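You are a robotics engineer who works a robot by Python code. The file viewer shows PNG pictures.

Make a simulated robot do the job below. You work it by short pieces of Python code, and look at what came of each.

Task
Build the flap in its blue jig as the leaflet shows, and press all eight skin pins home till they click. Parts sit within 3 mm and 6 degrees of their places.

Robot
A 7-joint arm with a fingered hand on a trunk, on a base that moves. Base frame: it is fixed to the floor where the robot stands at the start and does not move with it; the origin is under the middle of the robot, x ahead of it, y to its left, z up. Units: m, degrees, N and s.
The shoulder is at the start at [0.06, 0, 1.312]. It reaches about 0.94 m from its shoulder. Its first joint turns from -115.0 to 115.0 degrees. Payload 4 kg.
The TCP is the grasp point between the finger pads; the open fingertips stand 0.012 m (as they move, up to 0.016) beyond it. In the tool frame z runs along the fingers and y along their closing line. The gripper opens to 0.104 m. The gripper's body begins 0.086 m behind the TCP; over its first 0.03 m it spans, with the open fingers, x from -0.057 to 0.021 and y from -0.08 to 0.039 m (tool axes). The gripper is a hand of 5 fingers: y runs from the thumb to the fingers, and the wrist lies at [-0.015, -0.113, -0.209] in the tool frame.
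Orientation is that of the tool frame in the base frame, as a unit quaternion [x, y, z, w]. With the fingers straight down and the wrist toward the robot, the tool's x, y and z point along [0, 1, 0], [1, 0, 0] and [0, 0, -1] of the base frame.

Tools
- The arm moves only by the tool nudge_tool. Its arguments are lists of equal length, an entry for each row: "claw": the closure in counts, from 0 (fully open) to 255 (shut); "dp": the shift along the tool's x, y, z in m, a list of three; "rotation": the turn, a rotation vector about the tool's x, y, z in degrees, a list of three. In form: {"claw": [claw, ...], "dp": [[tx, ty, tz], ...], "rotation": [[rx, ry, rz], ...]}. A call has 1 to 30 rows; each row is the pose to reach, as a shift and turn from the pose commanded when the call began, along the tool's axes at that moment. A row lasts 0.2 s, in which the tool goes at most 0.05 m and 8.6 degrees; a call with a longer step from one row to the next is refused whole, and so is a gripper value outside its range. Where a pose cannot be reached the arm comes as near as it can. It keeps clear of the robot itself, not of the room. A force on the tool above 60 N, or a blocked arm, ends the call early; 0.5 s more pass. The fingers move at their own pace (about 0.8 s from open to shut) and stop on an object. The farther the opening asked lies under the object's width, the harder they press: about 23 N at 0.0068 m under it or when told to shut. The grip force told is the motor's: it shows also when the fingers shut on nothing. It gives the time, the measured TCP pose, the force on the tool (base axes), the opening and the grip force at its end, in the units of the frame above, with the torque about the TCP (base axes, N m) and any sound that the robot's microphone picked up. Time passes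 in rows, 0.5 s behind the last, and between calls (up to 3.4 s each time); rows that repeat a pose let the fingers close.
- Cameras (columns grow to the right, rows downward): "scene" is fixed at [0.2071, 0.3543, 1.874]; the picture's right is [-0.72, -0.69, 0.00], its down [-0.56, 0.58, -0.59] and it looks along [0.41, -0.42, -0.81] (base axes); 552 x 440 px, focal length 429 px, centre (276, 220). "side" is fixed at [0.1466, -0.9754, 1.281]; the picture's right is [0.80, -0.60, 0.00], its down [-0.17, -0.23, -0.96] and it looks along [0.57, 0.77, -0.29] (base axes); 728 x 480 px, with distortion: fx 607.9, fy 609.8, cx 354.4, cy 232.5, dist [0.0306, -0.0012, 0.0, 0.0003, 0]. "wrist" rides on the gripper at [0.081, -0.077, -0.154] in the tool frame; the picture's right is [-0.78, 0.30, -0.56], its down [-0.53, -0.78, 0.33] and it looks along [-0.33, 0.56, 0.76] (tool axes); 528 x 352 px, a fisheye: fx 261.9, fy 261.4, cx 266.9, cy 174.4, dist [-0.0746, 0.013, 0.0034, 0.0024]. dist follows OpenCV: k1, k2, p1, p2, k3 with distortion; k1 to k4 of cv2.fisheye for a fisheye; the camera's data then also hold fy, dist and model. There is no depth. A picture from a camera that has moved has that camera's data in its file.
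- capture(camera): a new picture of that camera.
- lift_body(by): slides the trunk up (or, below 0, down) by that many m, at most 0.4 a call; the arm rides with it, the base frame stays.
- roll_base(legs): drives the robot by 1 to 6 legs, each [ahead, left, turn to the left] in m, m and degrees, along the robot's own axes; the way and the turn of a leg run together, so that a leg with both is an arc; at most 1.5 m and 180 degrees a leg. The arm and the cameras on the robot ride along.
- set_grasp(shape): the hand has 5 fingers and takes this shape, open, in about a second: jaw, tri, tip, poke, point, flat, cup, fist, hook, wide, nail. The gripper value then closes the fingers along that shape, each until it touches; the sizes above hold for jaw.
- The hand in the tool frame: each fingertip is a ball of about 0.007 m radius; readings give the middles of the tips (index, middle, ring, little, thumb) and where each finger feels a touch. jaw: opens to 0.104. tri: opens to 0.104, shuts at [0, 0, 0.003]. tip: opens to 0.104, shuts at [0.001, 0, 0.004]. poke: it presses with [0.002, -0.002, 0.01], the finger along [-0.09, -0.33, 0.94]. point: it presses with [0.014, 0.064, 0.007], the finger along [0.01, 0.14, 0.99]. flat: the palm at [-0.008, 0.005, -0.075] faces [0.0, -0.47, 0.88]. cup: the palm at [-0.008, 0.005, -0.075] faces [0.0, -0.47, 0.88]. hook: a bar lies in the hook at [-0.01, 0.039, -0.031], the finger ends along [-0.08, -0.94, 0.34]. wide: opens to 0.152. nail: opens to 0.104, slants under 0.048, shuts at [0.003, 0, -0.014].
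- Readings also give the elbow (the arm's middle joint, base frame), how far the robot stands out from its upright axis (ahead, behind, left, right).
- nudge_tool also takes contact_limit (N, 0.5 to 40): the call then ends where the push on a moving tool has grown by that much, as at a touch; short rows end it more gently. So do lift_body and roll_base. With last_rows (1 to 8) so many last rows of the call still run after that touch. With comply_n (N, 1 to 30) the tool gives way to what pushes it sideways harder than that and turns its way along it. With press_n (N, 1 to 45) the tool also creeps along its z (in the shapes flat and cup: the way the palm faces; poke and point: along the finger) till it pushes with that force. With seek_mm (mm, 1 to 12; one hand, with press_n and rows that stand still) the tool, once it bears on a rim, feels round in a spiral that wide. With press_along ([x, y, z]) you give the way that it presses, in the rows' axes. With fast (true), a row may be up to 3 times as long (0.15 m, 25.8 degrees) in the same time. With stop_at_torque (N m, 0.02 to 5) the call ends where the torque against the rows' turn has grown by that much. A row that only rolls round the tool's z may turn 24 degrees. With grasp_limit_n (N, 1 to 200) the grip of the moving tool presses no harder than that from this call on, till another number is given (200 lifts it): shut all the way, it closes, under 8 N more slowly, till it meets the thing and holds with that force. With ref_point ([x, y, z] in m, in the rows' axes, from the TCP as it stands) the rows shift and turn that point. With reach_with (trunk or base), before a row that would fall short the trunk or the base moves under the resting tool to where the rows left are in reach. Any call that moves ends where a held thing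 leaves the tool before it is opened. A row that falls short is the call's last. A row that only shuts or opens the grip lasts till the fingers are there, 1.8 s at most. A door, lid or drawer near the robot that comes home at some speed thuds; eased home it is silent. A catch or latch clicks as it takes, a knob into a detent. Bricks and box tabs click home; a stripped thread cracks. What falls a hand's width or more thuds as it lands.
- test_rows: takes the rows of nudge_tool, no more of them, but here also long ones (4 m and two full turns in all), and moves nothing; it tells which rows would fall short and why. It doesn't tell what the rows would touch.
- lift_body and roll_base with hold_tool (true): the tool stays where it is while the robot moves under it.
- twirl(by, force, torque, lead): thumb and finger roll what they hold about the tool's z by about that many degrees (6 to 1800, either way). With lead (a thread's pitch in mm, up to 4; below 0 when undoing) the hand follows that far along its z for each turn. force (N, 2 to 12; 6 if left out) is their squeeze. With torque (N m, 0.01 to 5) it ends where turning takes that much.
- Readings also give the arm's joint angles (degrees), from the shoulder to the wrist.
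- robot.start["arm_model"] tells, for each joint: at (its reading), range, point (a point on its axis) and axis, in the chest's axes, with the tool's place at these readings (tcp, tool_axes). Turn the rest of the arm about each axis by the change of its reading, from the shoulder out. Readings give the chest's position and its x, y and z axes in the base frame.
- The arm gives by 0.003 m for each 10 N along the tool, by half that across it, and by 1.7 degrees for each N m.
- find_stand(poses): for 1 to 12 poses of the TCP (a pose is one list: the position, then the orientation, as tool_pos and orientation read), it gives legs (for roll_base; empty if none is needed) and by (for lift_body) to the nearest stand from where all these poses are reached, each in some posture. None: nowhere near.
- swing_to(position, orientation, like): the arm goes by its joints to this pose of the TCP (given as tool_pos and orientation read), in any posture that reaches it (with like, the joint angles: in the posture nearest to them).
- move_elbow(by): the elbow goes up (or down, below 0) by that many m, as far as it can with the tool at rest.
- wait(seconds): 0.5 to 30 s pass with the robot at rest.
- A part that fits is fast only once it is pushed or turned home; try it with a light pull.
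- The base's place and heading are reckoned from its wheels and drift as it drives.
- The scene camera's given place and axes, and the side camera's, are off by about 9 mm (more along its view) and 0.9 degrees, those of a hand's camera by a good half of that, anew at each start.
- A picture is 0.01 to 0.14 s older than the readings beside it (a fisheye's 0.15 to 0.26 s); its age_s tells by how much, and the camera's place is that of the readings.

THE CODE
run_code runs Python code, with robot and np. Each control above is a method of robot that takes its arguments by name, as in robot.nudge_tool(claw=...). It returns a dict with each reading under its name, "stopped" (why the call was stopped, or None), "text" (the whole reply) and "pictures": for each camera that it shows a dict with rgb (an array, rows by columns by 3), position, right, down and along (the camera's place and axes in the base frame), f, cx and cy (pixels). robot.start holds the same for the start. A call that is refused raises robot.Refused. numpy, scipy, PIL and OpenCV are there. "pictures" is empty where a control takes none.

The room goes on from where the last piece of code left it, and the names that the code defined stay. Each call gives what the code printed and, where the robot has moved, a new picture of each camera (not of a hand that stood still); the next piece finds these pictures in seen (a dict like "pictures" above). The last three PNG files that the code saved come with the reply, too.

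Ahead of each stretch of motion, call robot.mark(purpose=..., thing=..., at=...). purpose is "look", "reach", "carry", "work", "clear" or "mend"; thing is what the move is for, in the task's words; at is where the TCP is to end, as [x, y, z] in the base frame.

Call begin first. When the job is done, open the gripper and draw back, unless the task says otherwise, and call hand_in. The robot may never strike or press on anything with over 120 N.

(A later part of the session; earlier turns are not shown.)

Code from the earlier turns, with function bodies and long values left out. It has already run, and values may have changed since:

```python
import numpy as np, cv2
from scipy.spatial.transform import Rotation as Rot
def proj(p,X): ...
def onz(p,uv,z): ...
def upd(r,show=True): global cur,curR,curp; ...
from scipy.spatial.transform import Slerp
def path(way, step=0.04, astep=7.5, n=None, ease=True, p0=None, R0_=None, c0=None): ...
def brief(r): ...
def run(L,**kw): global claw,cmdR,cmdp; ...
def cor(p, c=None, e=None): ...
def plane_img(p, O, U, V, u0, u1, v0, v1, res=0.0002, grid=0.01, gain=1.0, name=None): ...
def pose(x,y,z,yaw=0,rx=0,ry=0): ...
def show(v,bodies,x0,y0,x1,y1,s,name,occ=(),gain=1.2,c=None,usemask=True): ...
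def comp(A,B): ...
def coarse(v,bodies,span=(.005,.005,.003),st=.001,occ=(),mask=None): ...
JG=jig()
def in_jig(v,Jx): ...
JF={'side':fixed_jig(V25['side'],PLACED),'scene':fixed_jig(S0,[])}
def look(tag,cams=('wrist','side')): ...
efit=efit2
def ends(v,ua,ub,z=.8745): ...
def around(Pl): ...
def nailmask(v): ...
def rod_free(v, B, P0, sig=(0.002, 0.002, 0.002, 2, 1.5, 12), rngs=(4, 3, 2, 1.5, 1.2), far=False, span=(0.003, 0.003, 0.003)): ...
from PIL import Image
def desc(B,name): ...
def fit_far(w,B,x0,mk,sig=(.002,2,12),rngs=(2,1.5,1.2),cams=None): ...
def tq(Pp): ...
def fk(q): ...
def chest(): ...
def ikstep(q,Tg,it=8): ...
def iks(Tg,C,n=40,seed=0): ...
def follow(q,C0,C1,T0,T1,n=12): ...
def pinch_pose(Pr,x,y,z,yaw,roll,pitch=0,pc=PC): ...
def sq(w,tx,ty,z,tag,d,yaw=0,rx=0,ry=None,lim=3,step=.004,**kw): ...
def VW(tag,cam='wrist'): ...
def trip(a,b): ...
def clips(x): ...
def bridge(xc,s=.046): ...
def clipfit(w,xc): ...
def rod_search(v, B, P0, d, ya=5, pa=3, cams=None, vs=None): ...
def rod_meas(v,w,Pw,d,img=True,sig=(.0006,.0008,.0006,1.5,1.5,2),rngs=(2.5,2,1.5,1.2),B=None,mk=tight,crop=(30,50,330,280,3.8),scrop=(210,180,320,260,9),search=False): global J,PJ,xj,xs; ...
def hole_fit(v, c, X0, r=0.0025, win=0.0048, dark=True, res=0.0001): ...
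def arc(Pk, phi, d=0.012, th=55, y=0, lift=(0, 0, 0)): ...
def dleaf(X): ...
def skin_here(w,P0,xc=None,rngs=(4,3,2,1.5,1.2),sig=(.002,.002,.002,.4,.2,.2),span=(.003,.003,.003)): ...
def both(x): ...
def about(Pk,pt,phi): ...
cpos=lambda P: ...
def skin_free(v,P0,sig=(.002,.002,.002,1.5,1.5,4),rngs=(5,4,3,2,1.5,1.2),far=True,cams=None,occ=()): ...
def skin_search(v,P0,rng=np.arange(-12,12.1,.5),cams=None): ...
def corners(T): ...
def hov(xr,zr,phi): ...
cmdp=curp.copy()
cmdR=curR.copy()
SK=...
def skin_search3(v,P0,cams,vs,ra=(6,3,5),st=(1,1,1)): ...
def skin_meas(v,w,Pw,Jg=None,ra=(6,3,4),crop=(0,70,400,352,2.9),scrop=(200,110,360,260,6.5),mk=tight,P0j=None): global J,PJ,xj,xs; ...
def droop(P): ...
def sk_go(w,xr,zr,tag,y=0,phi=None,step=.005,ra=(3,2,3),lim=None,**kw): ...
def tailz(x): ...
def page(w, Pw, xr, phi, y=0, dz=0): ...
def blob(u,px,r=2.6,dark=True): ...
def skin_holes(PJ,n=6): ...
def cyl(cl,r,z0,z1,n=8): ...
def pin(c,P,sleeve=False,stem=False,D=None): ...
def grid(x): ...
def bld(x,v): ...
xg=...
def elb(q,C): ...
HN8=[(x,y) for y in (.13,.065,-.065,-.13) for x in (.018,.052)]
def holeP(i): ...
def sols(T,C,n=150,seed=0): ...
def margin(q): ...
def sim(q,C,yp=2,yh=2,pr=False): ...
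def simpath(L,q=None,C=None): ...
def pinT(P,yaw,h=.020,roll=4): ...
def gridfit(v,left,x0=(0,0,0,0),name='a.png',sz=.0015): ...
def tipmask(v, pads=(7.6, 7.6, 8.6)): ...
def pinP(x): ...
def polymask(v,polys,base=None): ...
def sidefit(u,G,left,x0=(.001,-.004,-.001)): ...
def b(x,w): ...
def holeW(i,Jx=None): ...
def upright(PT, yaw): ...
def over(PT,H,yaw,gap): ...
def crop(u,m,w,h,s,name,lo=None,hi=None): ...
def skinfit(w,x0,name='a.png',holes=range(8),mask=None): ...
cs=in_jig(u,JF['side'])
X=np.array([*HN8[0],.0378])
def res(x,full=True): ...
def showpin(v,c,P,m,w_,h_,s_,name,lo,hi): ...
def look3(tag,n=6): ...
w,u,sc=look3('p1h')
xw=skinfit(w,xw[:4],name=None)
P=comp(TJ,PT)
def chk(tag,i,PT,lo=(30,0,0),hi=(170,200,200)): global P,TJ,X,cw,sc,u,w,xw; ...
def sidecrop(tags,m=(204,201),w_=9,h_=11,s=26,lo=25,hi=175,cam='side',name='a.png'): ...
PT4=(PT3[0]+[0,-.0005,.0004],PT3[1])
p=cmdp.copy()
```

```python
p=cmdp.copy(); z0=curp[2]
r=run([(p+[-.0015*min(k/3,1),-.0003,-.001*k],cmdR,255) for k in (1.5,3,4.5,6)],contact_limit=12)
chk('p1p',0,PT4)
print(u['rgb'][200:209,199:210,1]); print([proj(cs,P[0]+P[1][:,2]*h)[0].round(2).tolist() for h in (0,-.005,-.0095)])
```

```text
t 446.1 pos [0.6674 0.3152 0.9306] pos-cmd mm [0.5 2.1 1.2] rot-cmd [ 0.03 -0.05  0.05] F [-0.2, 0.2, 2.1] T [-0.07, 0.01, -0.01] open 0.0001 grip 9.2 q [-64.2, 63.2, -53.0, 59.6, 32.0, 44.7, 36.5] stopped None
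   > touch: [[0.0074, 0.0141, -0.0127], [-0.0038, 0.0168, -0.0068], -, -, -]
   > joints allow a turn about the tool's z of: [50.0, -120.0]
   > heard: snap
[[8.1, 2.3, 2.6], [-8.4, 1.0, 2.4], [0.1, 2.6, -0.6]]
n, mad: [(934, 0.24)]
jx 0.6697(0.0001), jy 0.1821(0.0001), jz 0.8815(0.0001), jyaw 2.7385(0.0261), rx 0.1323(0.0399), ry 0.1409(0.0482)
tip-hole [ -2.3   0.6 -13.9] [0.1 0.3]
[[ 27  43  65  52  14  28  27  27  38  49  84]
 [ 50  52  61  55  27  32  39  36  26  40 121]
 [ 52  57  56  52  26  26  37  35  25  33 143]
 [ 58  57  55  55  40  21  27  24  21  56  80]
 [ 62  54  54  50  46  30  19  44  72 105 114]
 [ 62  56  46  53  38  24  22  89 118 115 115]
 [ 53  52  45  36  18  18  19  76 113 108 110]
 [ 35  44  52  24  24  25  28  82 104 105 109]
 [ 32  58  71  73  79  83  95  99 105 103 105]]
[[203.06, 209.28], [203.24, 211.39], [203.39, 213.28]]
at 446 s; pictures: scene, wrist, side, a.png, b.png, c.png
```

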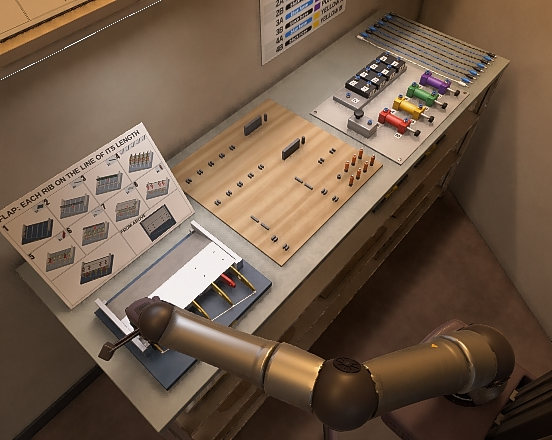

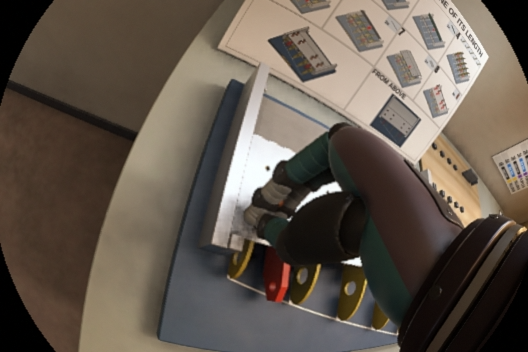

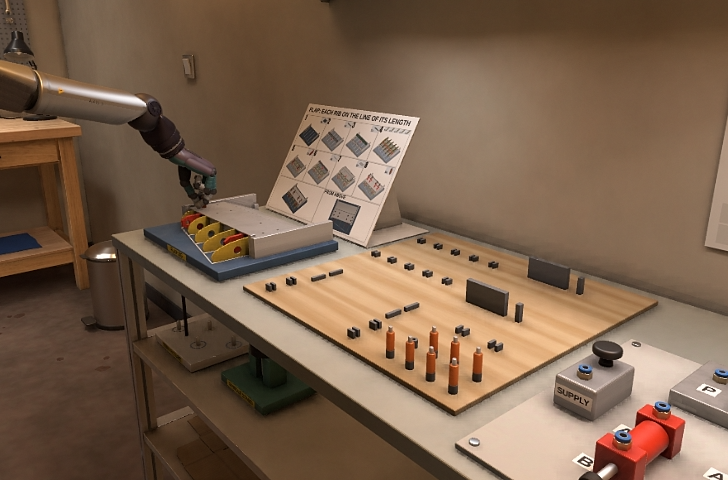

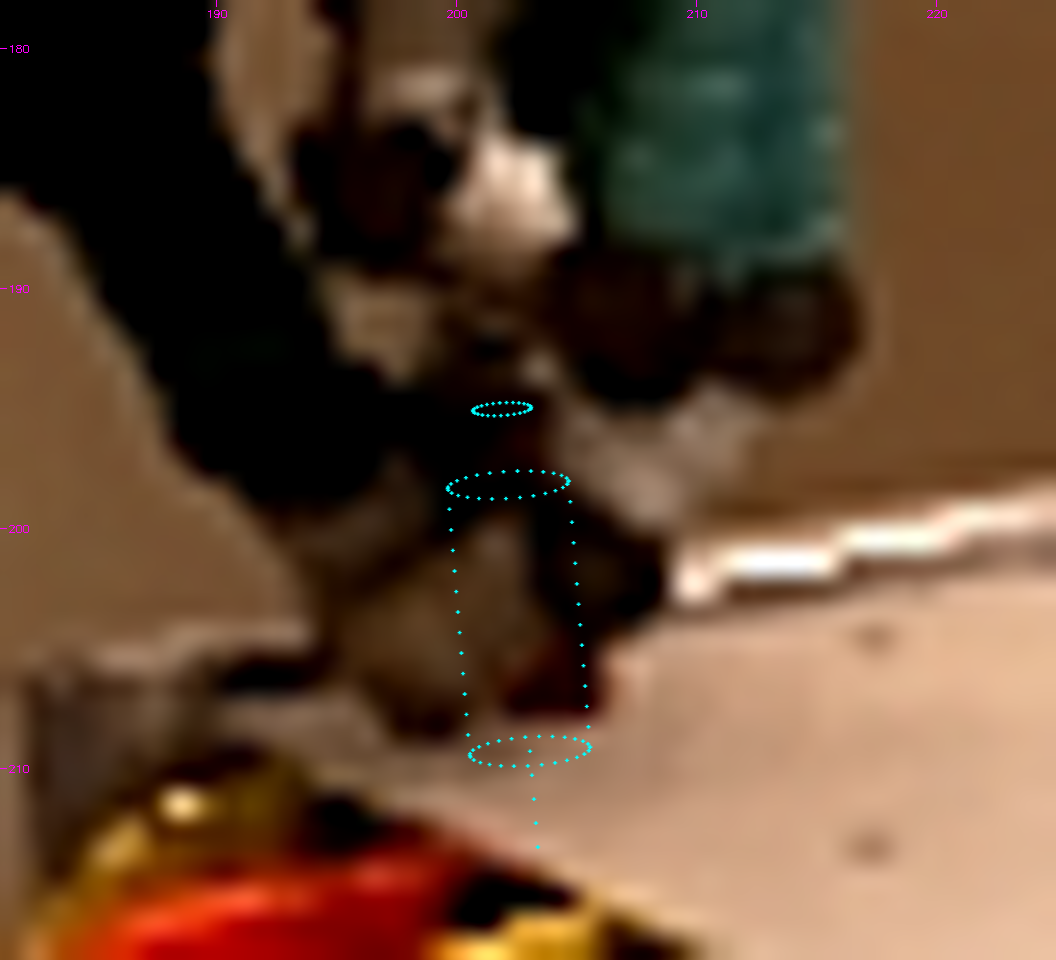

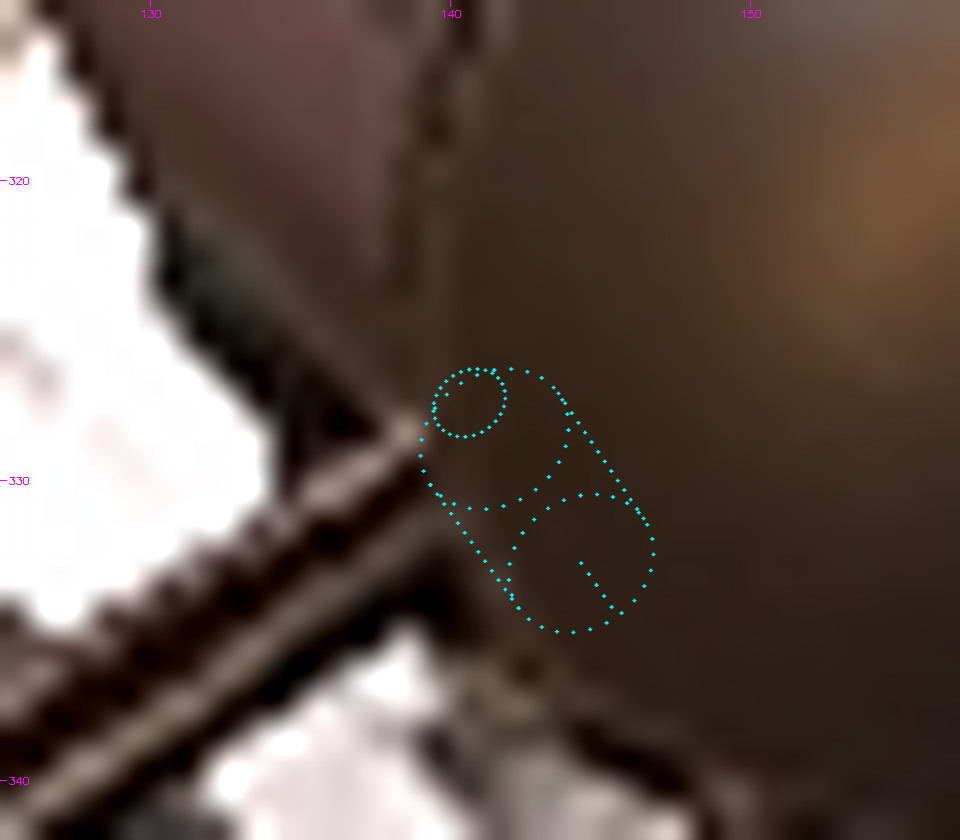

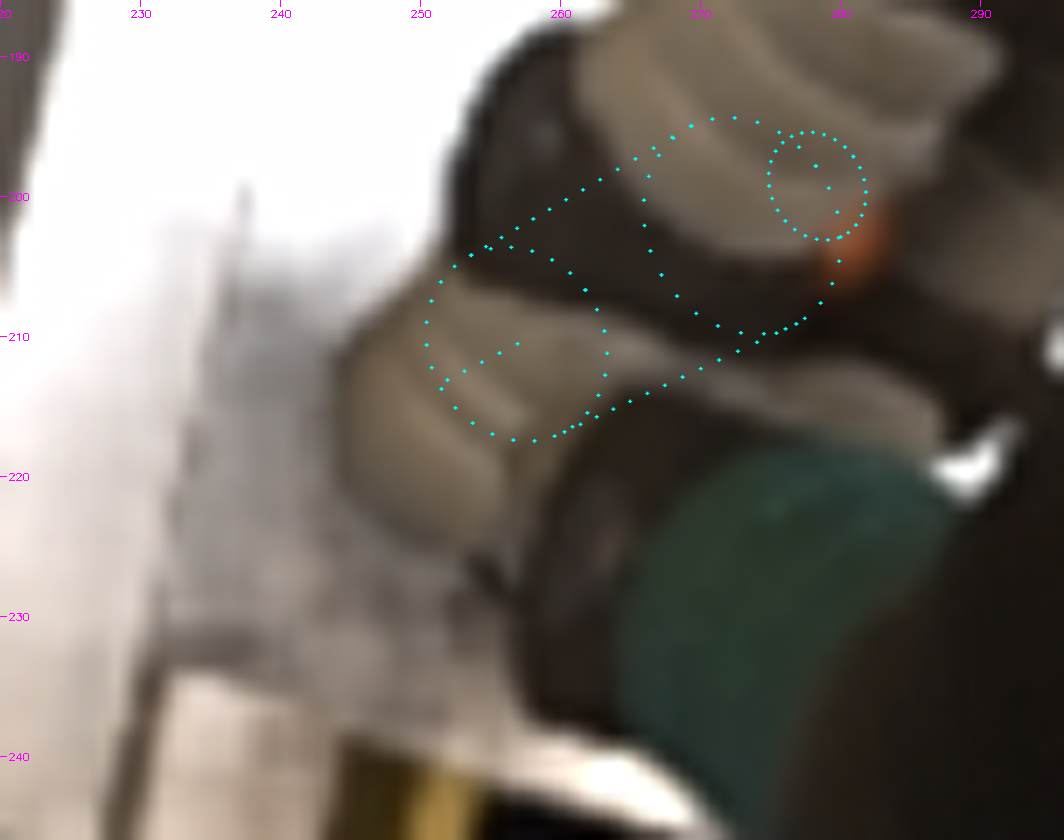

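```python
p=cmdp.copy()
robot.mark(purpose='clear',thing='skin pin',at=[float(a) for a in p+[0,0,.05]])
r=run([(p+[0,0,.001*z],cmdR,c) for c,z in ((245,.8),(232,1.8),(218,2.8),(204,3.5),(190,4.2),(175,4.8),(160,5.2),(160,5.2))])
chk('p1q',0,None)
```

```text
t 448.9 pos [0.667  0.3143 0.9343] pos-cmd mm [ 0.1  1.2 -0.3] rot-cmd [ 0.05  0.28 -0.02] F [0.6, -0.4, 0.2] T [0.02, -0.04, 0.02] open 0.0388 grip 0.1 q [-64.0, 62.9, -53.0, 59.3, 31.9, 45.2, 36.5] stopped None
   > joints allow a turn about the tool's z of: [50.0, -120.0]
[[8.8, 27.1, 4.0], [-9.1, 27.1, 3.9], [0.4, -26.5, 2.6]]
n, mad: [(893, 0.24)]
jx 0.6707(0.0001), jy 0.1817(0.0000), jz 0.8828(0.0001), jyaw 2.7654(0.0252), rx 0.1635(0.0400), ry 0.1354(0.0499)
tip-hole [ 0.   0.  -9.5] [0. 0.]
at 449 s; pictures: scene, wrist, side, a.png, b.png, c.png
```

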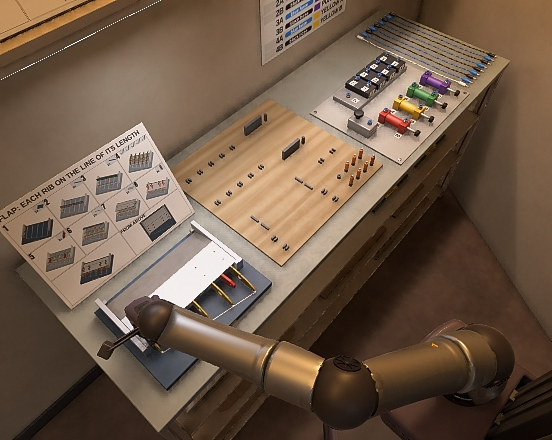

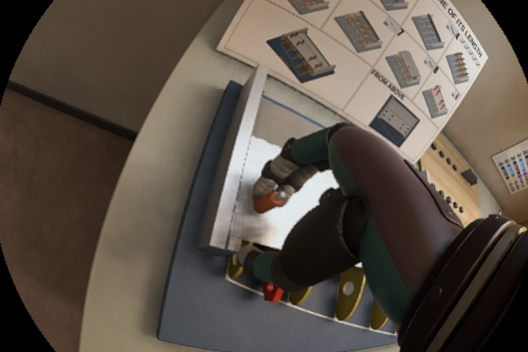

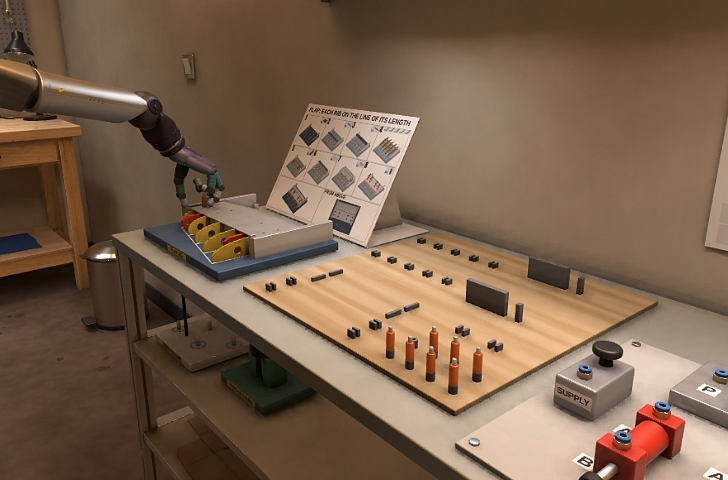

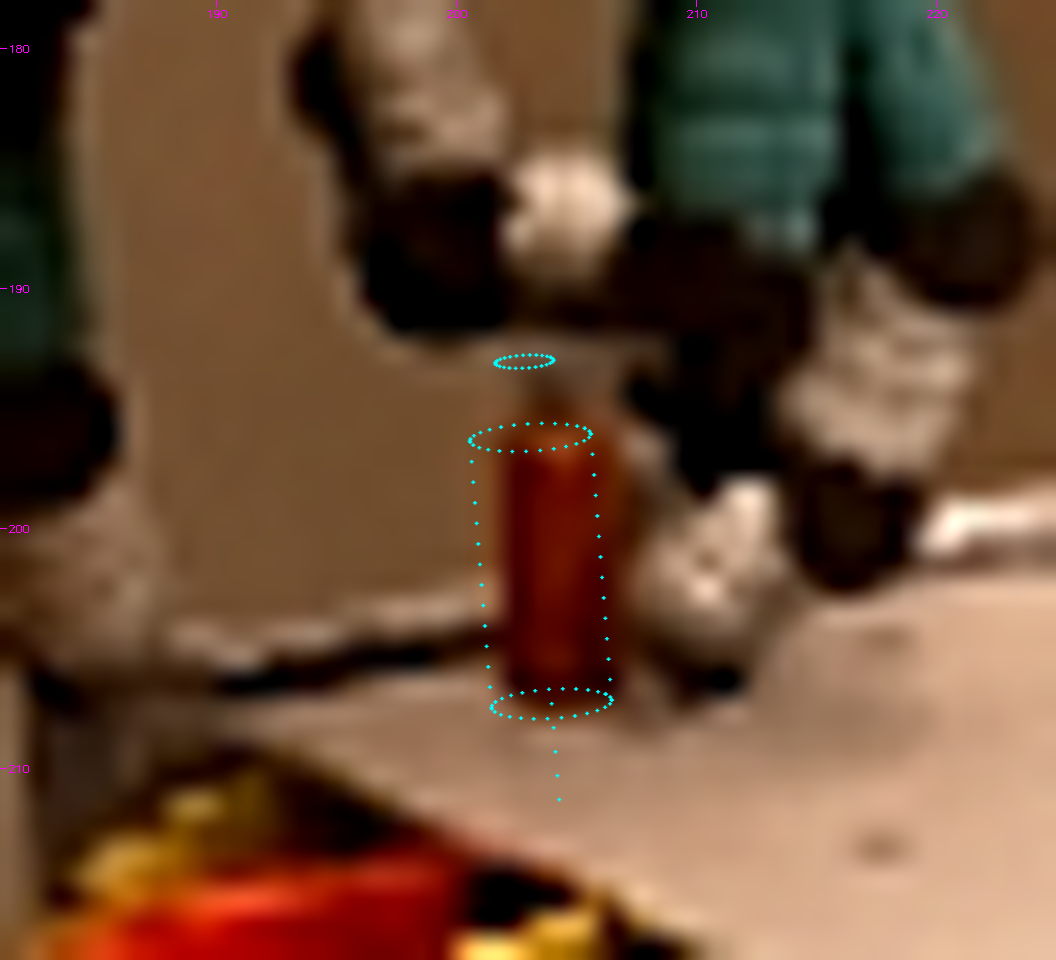

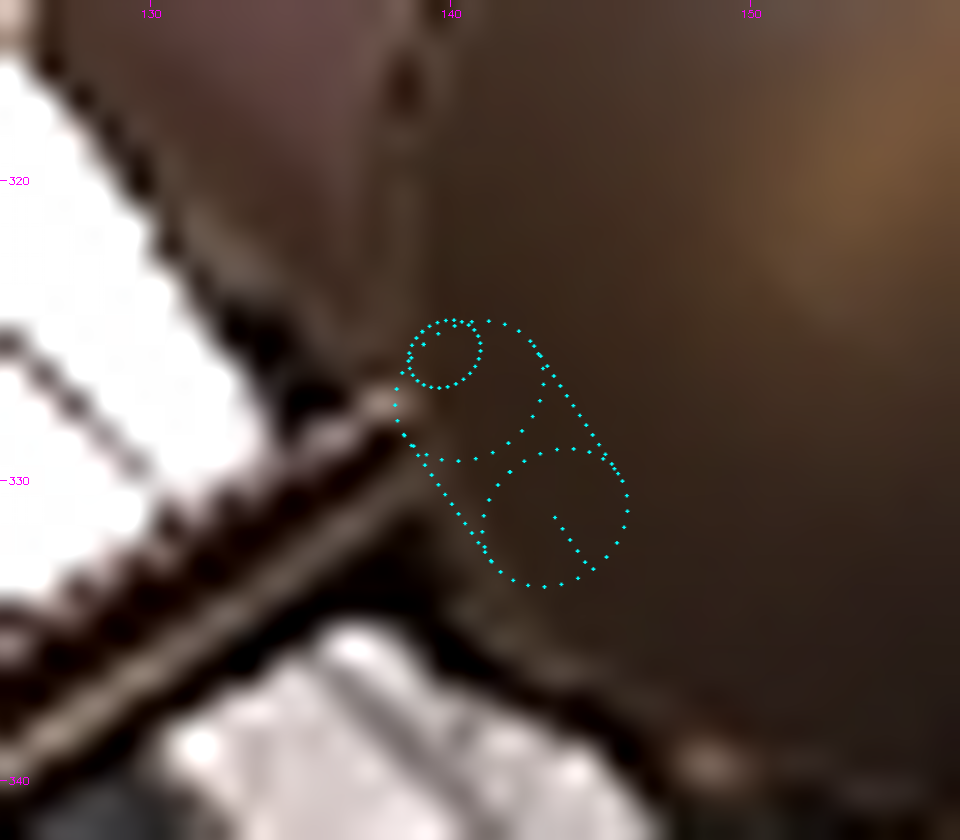

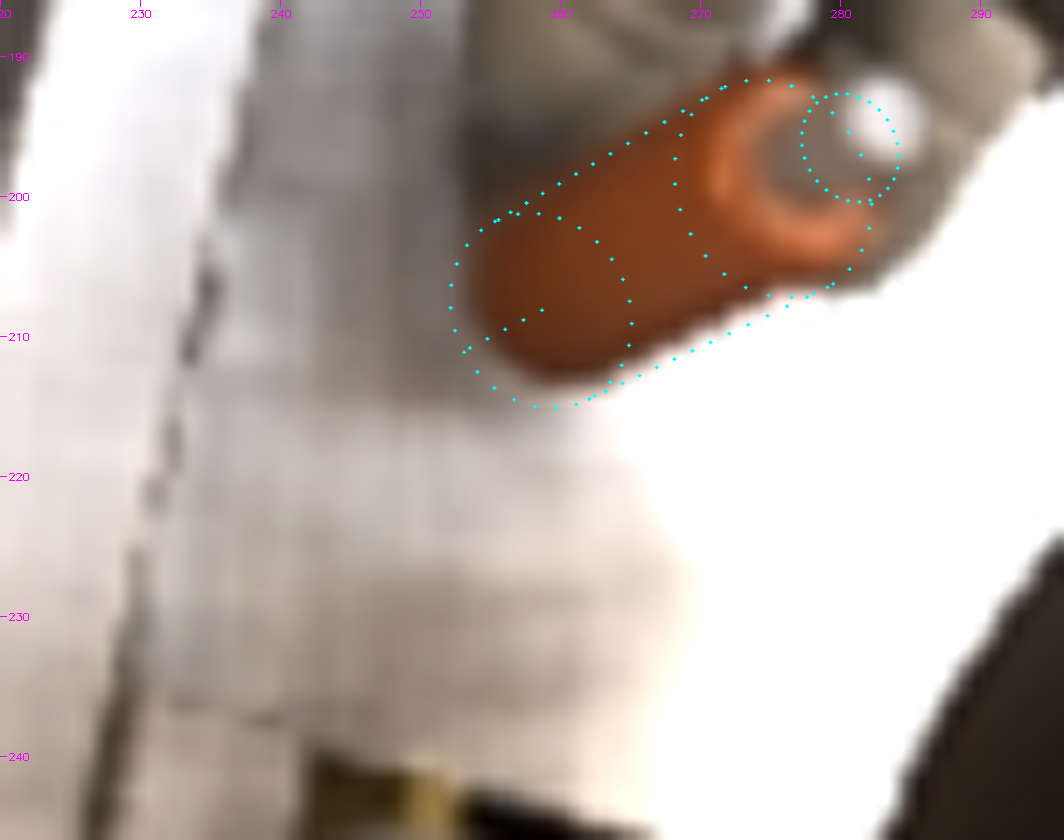

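```python
def fitpin(w,xw,P0,mask=None,sig=(.001,.001,.001,4,4),u=None,name='a.png',rngs=(2,1.5,1.2,1.0),m=None):
    # pin pose in the jig frame from the wrist (and side) picture
    Jw_=pose(*xw); Js=pose(*JF['side'])
    def b(x,v): return [pin(cor(v),comp(Jw_ if v['cam']=='wrist' else Js,pinP(x)))]
    w['mask']=np.zeros(w['rgb'].shape[:2],np.uint8) if mask is None else mask
    x=efit([w]+([u] if u is not None else []),b,np.array(P0,float),list(sig),names='x y z rx ry',rngs=rngs)
    m=proj(in_jig(w,xw),x[:3]+[0,0,.015])[0].astype(int) if m is None else m
    if name: show(w,b(x,w),m[0]-35,m[1]-28,m[0]+35,m[1]+28,14,name,gain=1.3)
    w.pop('mask'); return x
u['mask']=polymask(u,[[(190,170),(230,170),(230,195),(190,195)],[(207.5,190),(230,190),(230,212),(207.5,212)]])
xp=fitpin(w,xw,np.r_[X+[.0003,0,.0005],0,4],u=u)
print('bottom - hole',((xp[:3]-X)*1e3).round(1),'tilt',xp[3:].round(1))
def holeres(w,xw,r=3.8):
    c_=in_jig(w,xw); out={}
    for i in range(8):
        X_=np.array([HN8[i][0],HN8[i][1]+.0002,.0378]); px=proj(c_,X_)[0]
        if 8<px[0]<518 and 8<px[1]<343:
            g=w['rgb'][int(px[1])-6:int(px[1])+7,int(px[0])-6:int(px[0])+7].mean(2)
            if min(g[0].min(),g[-1].min(),g[:,0].min(),g[:,-1].min())>90 and g.min()<.7*np.median(g):
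                out[i]=((onz(c_,blob(w,px,r=r),.0378)-X_)*1e3).round(2)[:2]
    return out
print(holeres(w,xw))
for t in ('p1f','p1q'):
    uu=VW(t,'side'); s_=VW(t,'scene')
    print(t,[ (blob(uu,proj(cs,[*HN8[i],.0378])[0],r=2.2)-proj(cs,[*HN8[i],.0378])[0]).round(1).tolist() for i in (2,3,5,6,7)])
im=np.hstack([cv2.resize(VW(t,'side')['rgb'][185:255,170:300],None,fx=6,fy=6,interpolation=cv2.INTER_CUBIC) for t in ('p1f','p1q')]); Image.fromarray(im).save('b.png')
```

```text
n, mad: [(40, 0.26), (11, 0.09)]
x 0.0187(0.0003), y 0.1297(0.0004), z 0.0384(0.0006), rx 1.3697(1.0138), ry 3.3296(0.8797)
bottom - hole [ 0.7 -0.5  0.6] tilt [1.4 3.3]
{}
p1f [[0.0, 0.2], [-0.0, -0.0], [0.0, 0.1], [0.0, -0.2], [0.0, -0.4]]
p1q [[0.5, 0.2], [0.6, -0.0], [0.5, 0.2], [0.6, -0.2], [0.4, -0.3]]
at 449 s; pictures: a.png, b.png
```

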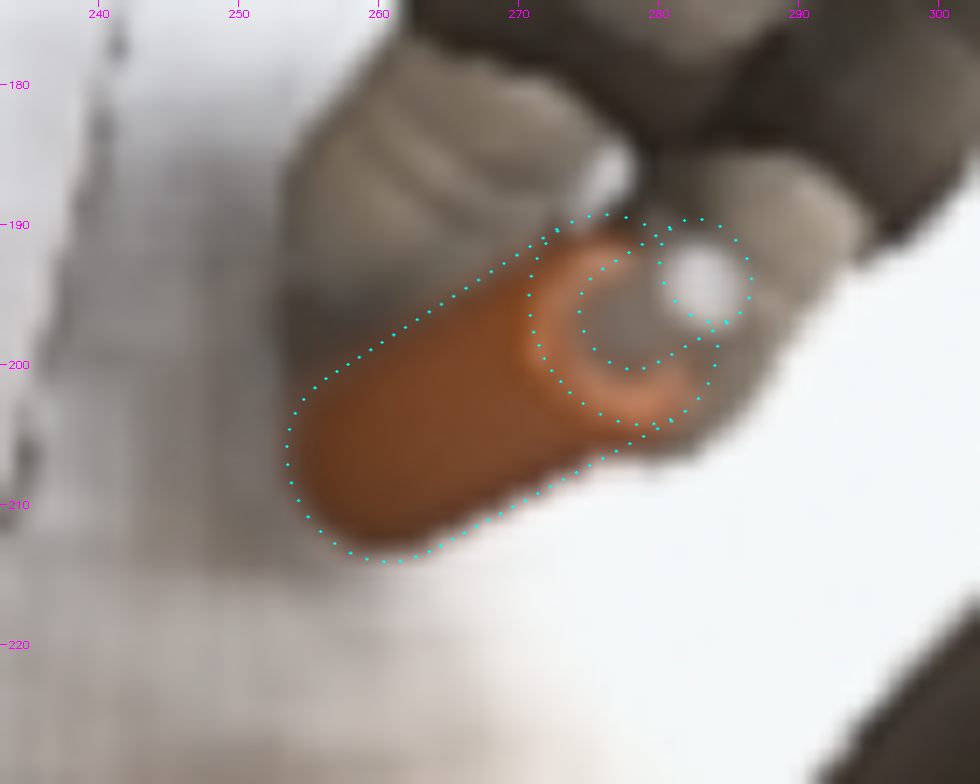

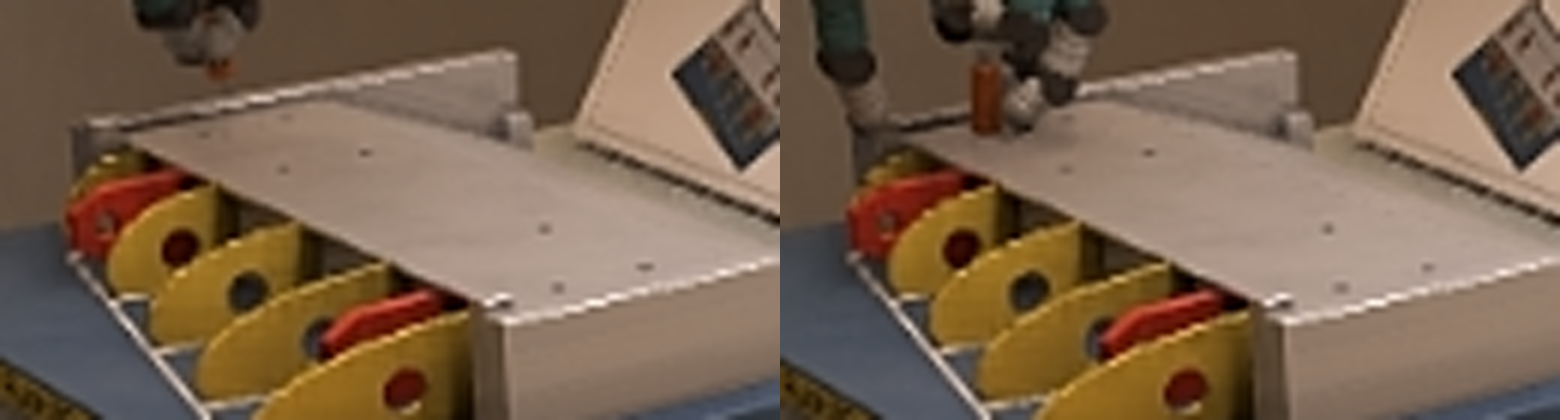

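```python
def skinfit2(w,x0,name=None,mask=None,s0=(0,0,0,0),box=(60,130,420,352),sc_=3,sig=(.001,.0005,.2,.0003)):
    def b(x,v):
        J_=pose(*x[:6]); return [(JG,J_),(SK,comp(J_,pose(x[6],.0004+x[7],.0378+x[9],x[8])))]
    x=np.r_[np.r_[x0,0,0][:6],s0].astype(float)
    if mask is not None: w['mask']=mask
    x[:3]+=coarse(w,b(x,w),span=(.004,.004,.002))
    x=efit([w],b,x,[.002]*3+[.15,.1,.1]+list(sig),names='jx jy jz jyaw rx ry sx sy syaw sz',rngs=(2,1.5,1.2))
    if name: show(w,b(x,w),*box,sc_,name)
    w.pop('mask',None); return x
for t in ('p1e','p1j','p1k','p1o','p1p','p1q'):
    print(t); w_=VW(t); x=skinfit2(w_,w_.get('jig',xw)[:4],name=('a.png' if t=='p1q' else 'b.png' if t=='p1k' else None),box=(190,200,400,300),sc_=6)
for t in ('p1g','p1k','p1m','p1o','p1p','p1q'):
    uu=VW(t,'side'); print(t,[ (blob(uu,proj(cs,[*HN8[i],.0378])[0],r=2.2)-proj(cs,[*HN8[i],.0378])[0]).round(1).tolist() for i in (2,3,5,6,7)])
```

```text
p1e
n, mad: [(727, 0.2)]
jx 0.6711(0.0001), jy 0.1798(0.0000), jz 0.8826(0.0002), jyaw 2.7008(0.0398), rx -0.1278(0.0645), ry -0.0053(0.0711), sx -0.0004(0.0003), sy -0.0001(0.0001), syaw -0.0456(0.0955), sz 0.0001(0.0003)
p1j
n, mad: [(775, 0.23)]
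jx 0.6700(0.0001), jy 0.1804(0.0001), jz 0.8828(0.0002), jyaw 2.6256(0.0502), rx -0.0429(0.0776), ry 0.1498(0.0524), sx 0.0003(0.0002), sy 0.0005(0.0002), syaw 0.1579(0.0868), sz -0.0003(0.0002)
p1k
n, mad: [(920, 0.24)]
jx 0.6698(0.0001), jy 0.1812(0.0001), jz 0.8819(0.0002), jyaw 2.8027(0.0270), rx 0.1053(0.0463), ry 0.1164(0.0547), sx -0.0003(0.0004), sy 0.0000(0.0005), syaw -0.0046(0.1653), sz -0.0001(0.0002)
p1o
n, mad: [(891, 0.23)]
jx 0.6702(0.0001), jy 0.1816(0.0001), jz 0.8805(0.0002), jyaw 2.7155(0.0266), rx 0.1716(0.0435), ry 0.0659(0.0510), sx -0.0004(0.0004), sy -0.0000(0.0005), syaw -0.0058(0.1663), sz -0.0000(0.0002)
p1p
n, mad: [(928, 0.23)]
jx 0.6699(0.0001), jy 0.1821(0.0001), jz 0.8816(0.0002), jyaw 2.7415(0.0260), rx 0.1392(0.0403), ry 0.1527(0.0477), sx -0.0005(0.0004), sy -0.0000(0.0005), syaw 0.0154(0.1643), sz -0.0001(0.0002)
p1q
n, mad: [(885, 0.23)]
jx 0.6708(0.0001), jy 0.1817(0.0001), jz 0.8828(0.0001), jyaw 2.7653(0.0252), rx 0.1663(0.0405), ry 0.1356(0.0500), sx -0.0001(0.0004), sy -0.0000(0.0005), syaw -0.0052(0.1655), sz -0.0000(0.0003)
p1g [[-0.0, 0.1], [-0.0, -0.0], [0.0, 0.2], [0.0, -0.2], [0.0, -0.4]]
p1k [[-0.0, 0.2], [-0.0, -0.0], [0.0, 0.1], [0.1, -0.2], [0.0, -0.5]]
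p1m [[-0.0, 0.1], [-0.0, -0.0], [0.0, 0.1], [0.1, -0.2], [0.0, -0.5]]
p1o [[-0.0, 0.2], [-0.0, -0.0], [0.0, 0.1], [0.1, -0.2], [0.0, -0.5]]
p1p [[-0.0, 0.2], [-0.0, -0.0], [-0.1, 0.2], [0.1, -0.2], [0.2, -0.4]]
p1q [[0.5, 0.2], [0.6, -0.0], [0.5, 0.2], [0.6, -0.2], [0.4, -0.3]]
at 449 s; pictures: b.png, a.png
```

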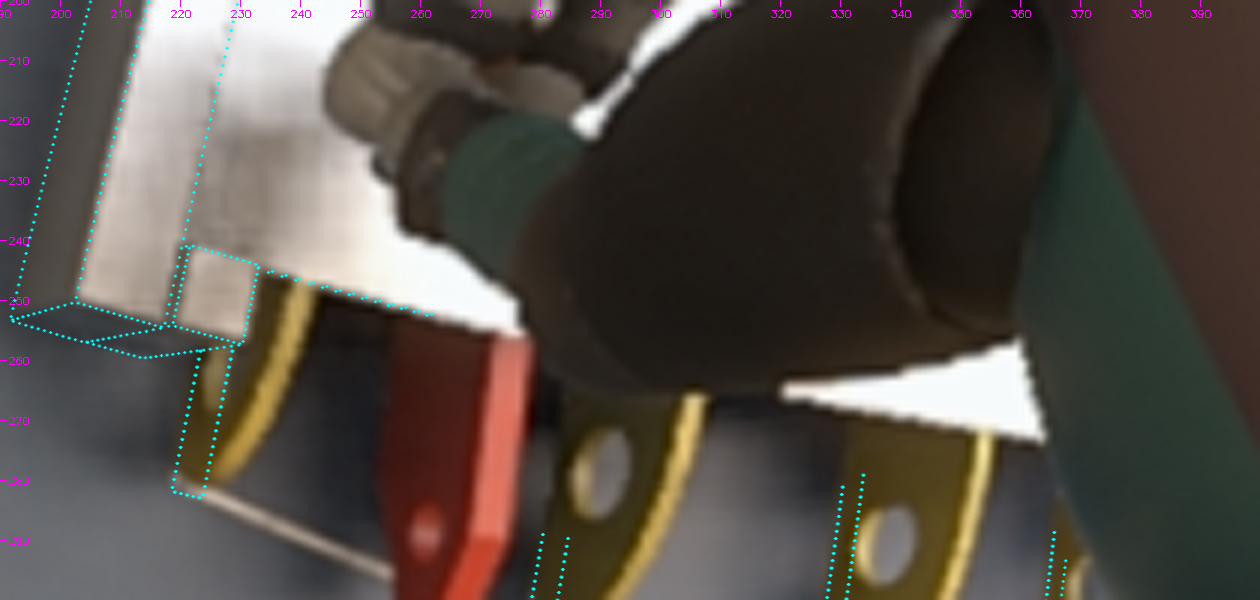

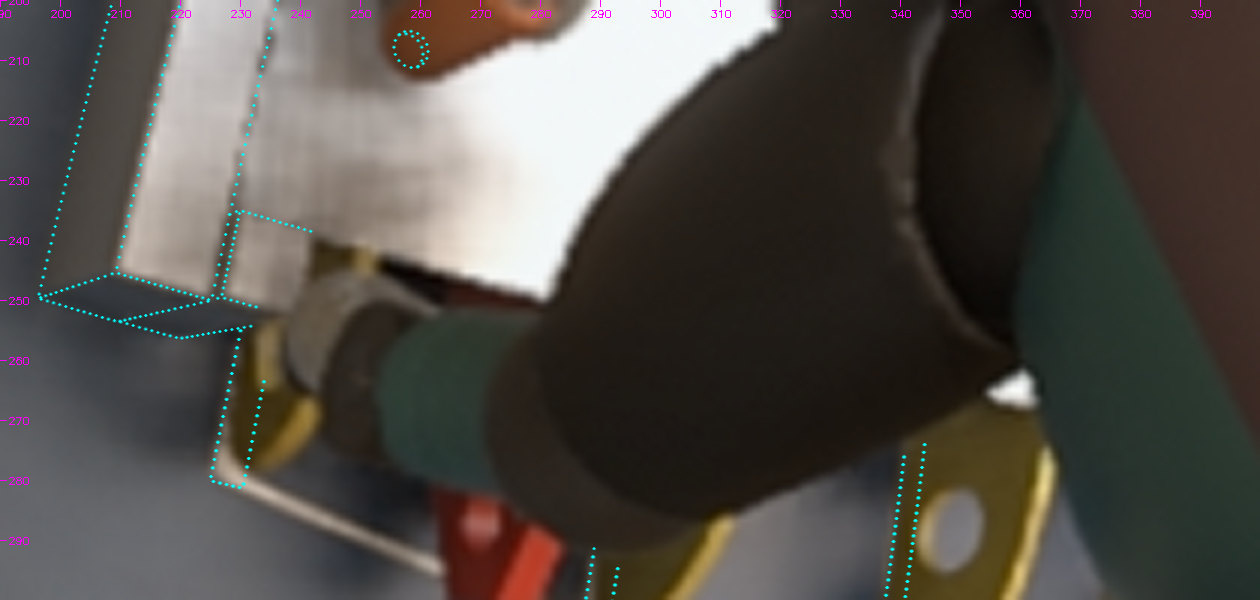

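```python
A=VW('p1p','side')['rgb'].astype(np.float32); B=VW('p1q','side')['rgb'].astype(np.float32)
D=np.clip(128+(B-A*B[240:285,150:340].mean()/A[240:285,150:340].mean())*5,0,255).astype(np.uint8)
Image.fromarray(cv2.resize(D[180:290,135:345],None,fx=6,fy=6,interpolation=cv2.INTER_CUBIC)).save('a.png')
ims=[]
for t in ('p1k','p1q'):
    w_=VW(t); c_=in_jig(w_,w_['jig']); ims.append(plane_img(c_,np.array([0,0,.0378]),[0,-1,0],[1,0,0],-.165,-.09,-.015,.085,res=.00012,grid=.01))
Image.fromarray(np.hstack(ims)).save('b.png')
```

```text
at 449 s; pictures: a.png, b.png
```

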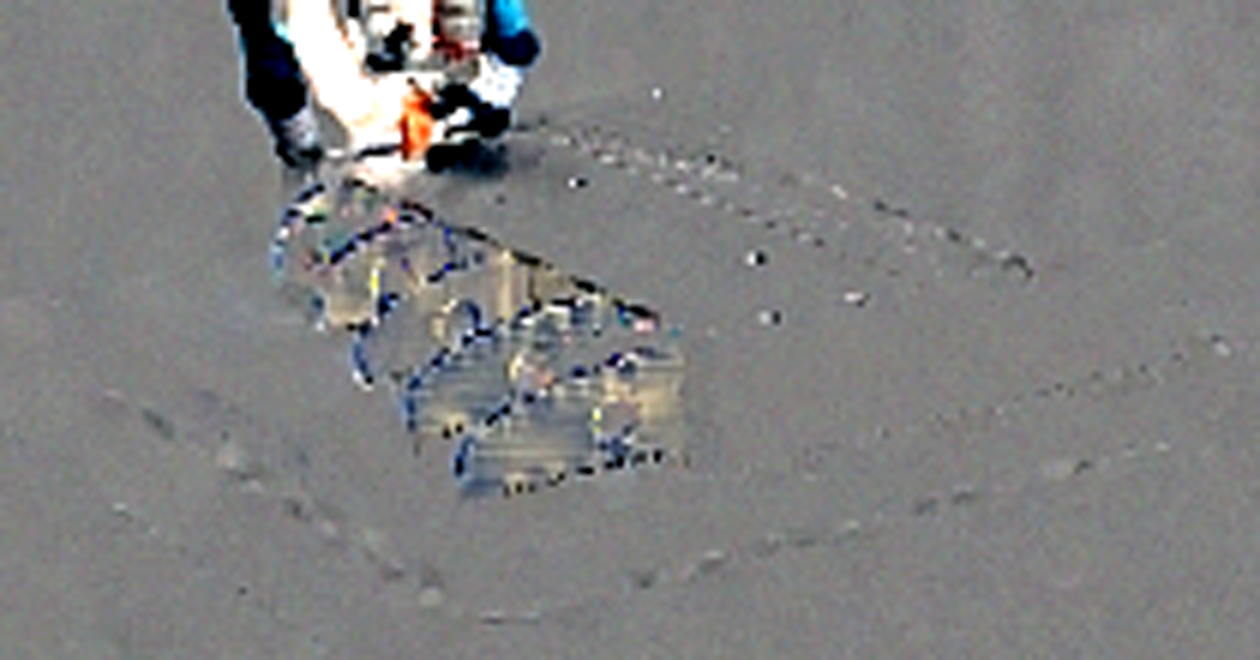

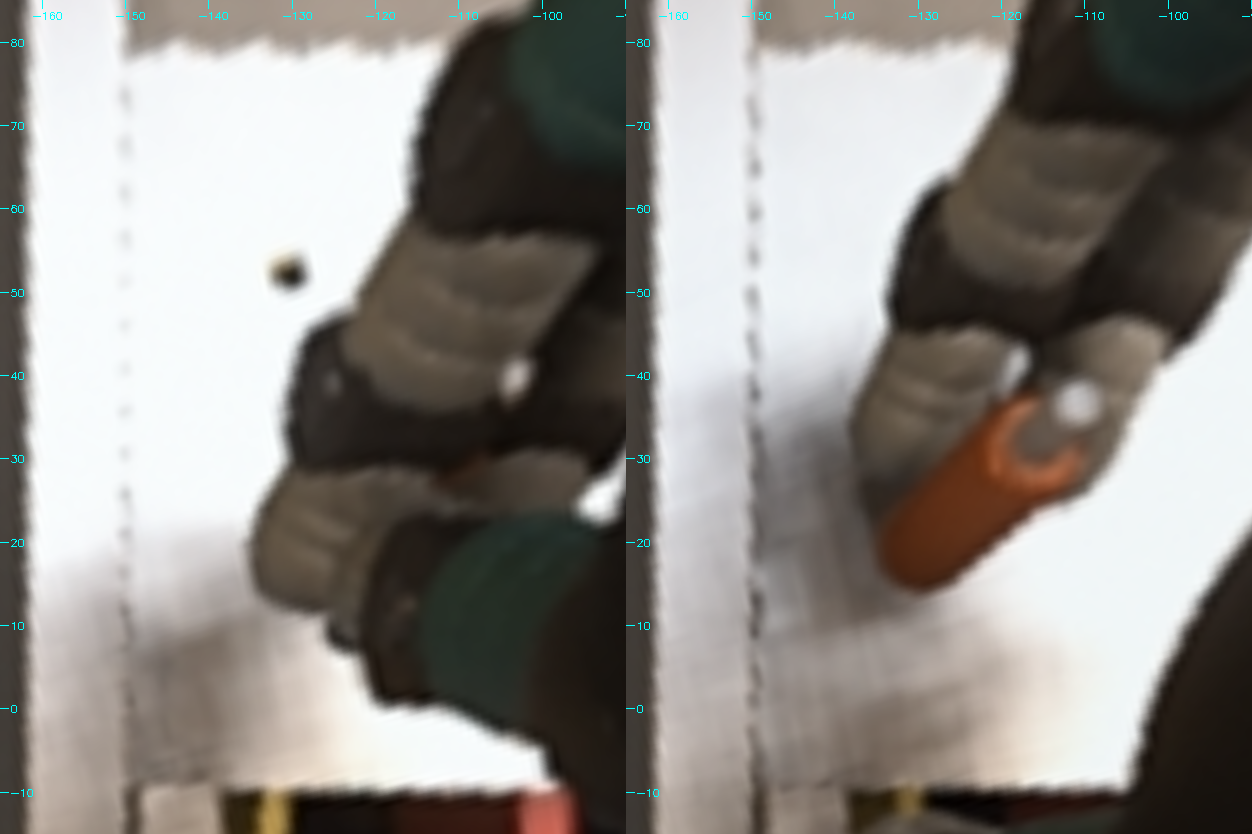

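```python
LEFTP=[0,1,2,3,5,6,7]; GX=np.array([.0002,.0036,.0012,.33])
def gposes(x):
    g=np.array(xg[:6]); g[:4]+=x[:4]; return grid(g)
PY=np.array([.0005,0,.003])
def travel_to_pin(ip,op0,op1,hov=.04,dx=.002,dry=False):
    Th=pinT(gposes(GX)[ip][0]+[0,0,hov],2.4,h=.019,roll=6)
    p0=cmdp.copy(); sl=Slerp([0,1],Rot.from_matrix([cmdR,Th[1]]))
    way=[(p0+[dx,0,.022],cmdR,op0),(np.r_[p0[:2]+[dx,-.004],.979],cmdR,op0),(np.array([p0[0]*.85+Th[0][0]*.15,p0[1]-.07,1.0]),sl(.08).as_matrix(),op0),
         (np.array([Th[0][0],Th[0][1]+.08,.98]),sl(.9).as_matrix(),op1),(Th[0],Th[1],op1)]
    L=path(way[:1],step=.012,ease=False); L+=path(way[1:],step=.046,p0=way[0][0],R0_=cmdR,c0=op0,ease=False)
    L=L[:-1]+[((L[-2][0]*.3+Th[0]*.7),Th[1],op1),(Th[0],Th[1],op1)]
    Q=simpath(L); print(len(L),'q end',Q[-1].round(),'min|q6|',np.abs(Q[:,5]).min().round(),'err',Q[:,7].max().round(1),'margin',min(margin(a) for a in Q[:,:7]).round())
    if dry: return L,Q
    assert Q[:,7].max()<1
    robot.mark(purpose='reach',thing='skin pin',at=[float(a) for a in Th[0]-[0,0,hov]])
    return run(L)
L,Q=travel_to_pin(5,160,160,dry=True); print(Q[::2].round()); print(np.array([l[0] for l in L]).round(3)[:8])
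```

```text
22 q end [ 32.  50. -16.  67.  62.  44. -80.   0.] min|q6| 24.0 err 0.0 margin 47.0
[[-64.  62. -53.  59.  32.  46.  36.   0.]
 [-64.  58. -55.  60.  30.  49.  34.   0.]
 [-63.  49. -54.  75.  31.  40.  22.   0.]
 [-57.  41. -51.  85.  31.  33.  10.   0.]
 [-47.  35. -45.  92.  34.  27.  -4.   0.]
 [-32.  30. -37.  95.  38.  24. -21.   0.]
 [-15.  29. -28.  96.  45.  25. -39.   0.]
 [  1.  31. -22.  93.  52.  28. -55.   0.]
 [ 13.  35. -19.  87.  57.  34. -66.   0.]
 [ 23.  41. -18.  78.  59.  40. -73.   0.]
 [ 30.  49. -16.  69.  62.  44. -80.   0.]]
[[0.668 0.313 0.946]
 [0.669 0.313 0.957]
 [0.669 0.298 0.988]
 [0.669 0.252 1.   ]
 [0.669 0.21  1.   ]
 [0.67  0.169 1.   ]
 [0.671 0.127 0.999]
 [0.672 0.085 0.999]]
at 449 s; pictures: none, as the robot has not moved
```

```python
r=travel_to_pin(5,160,160)
r=robot.set_grasp(shape='tip'); upd(r,False); claw=0; brief(r)
print((np.array(cur['fingertips'])*1e3).round(1).tolist())
v=look('p2a',cams=('wrist','side'))
xo,G1=gridfit(v,LEFTP,x0=GX)
```

```text
22 q end [ 32.  50. -16.  67.  62.  44. -80.   0.] min|q6| 24.0 err 0.0 margin 47.0
t 454.5 pos [ 0.681  -0.4517  0.945 ] pos-cmd mm [-0.5  0.1  1.5] rot-cmd [ 0.04  0.16 -0.13] F [-0.3, -1.3, 0.5] T [0.01, 0.01, -0.03] open 0.0388 grip 0.1 q [31.6, 49.7, -15.2, 68.1, 61.1, 44.0, -79.5] stopped None
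   > joints allow a turn about the tool's z of: [140.0, -60.0]
t 455.4 pos [ 0.681  -0.4518  0.945 ] pos-cmd mm [-0.5  0.   1.5] rot-cmd [ 0.04  0.16 -0.13] F [-0.5, -0.1, 0.3] T [-0.01, 0.02, -0.01] open 0.0937 grip 0.0 q [31.6, 49.7, -15.2, 68.1, 61.1, 44.0, -79.4] stopped None
[[-0.1, 55.6, 2.6], [-8.7, -3.7, -43.0], [-25.0, -7.5, -53.9], [-35.8, -8.0, -62.6], [0.4, -59.5, 1.9]]
n, mad: [(150, 0.15)]
dx -0.0001(0.0002), dy 0.0033(0.0002), dz 0.0018(0.0007), yaw 0.4436(0.0890)
at 456 s; pictures: scene, wrist, side, a.png
```

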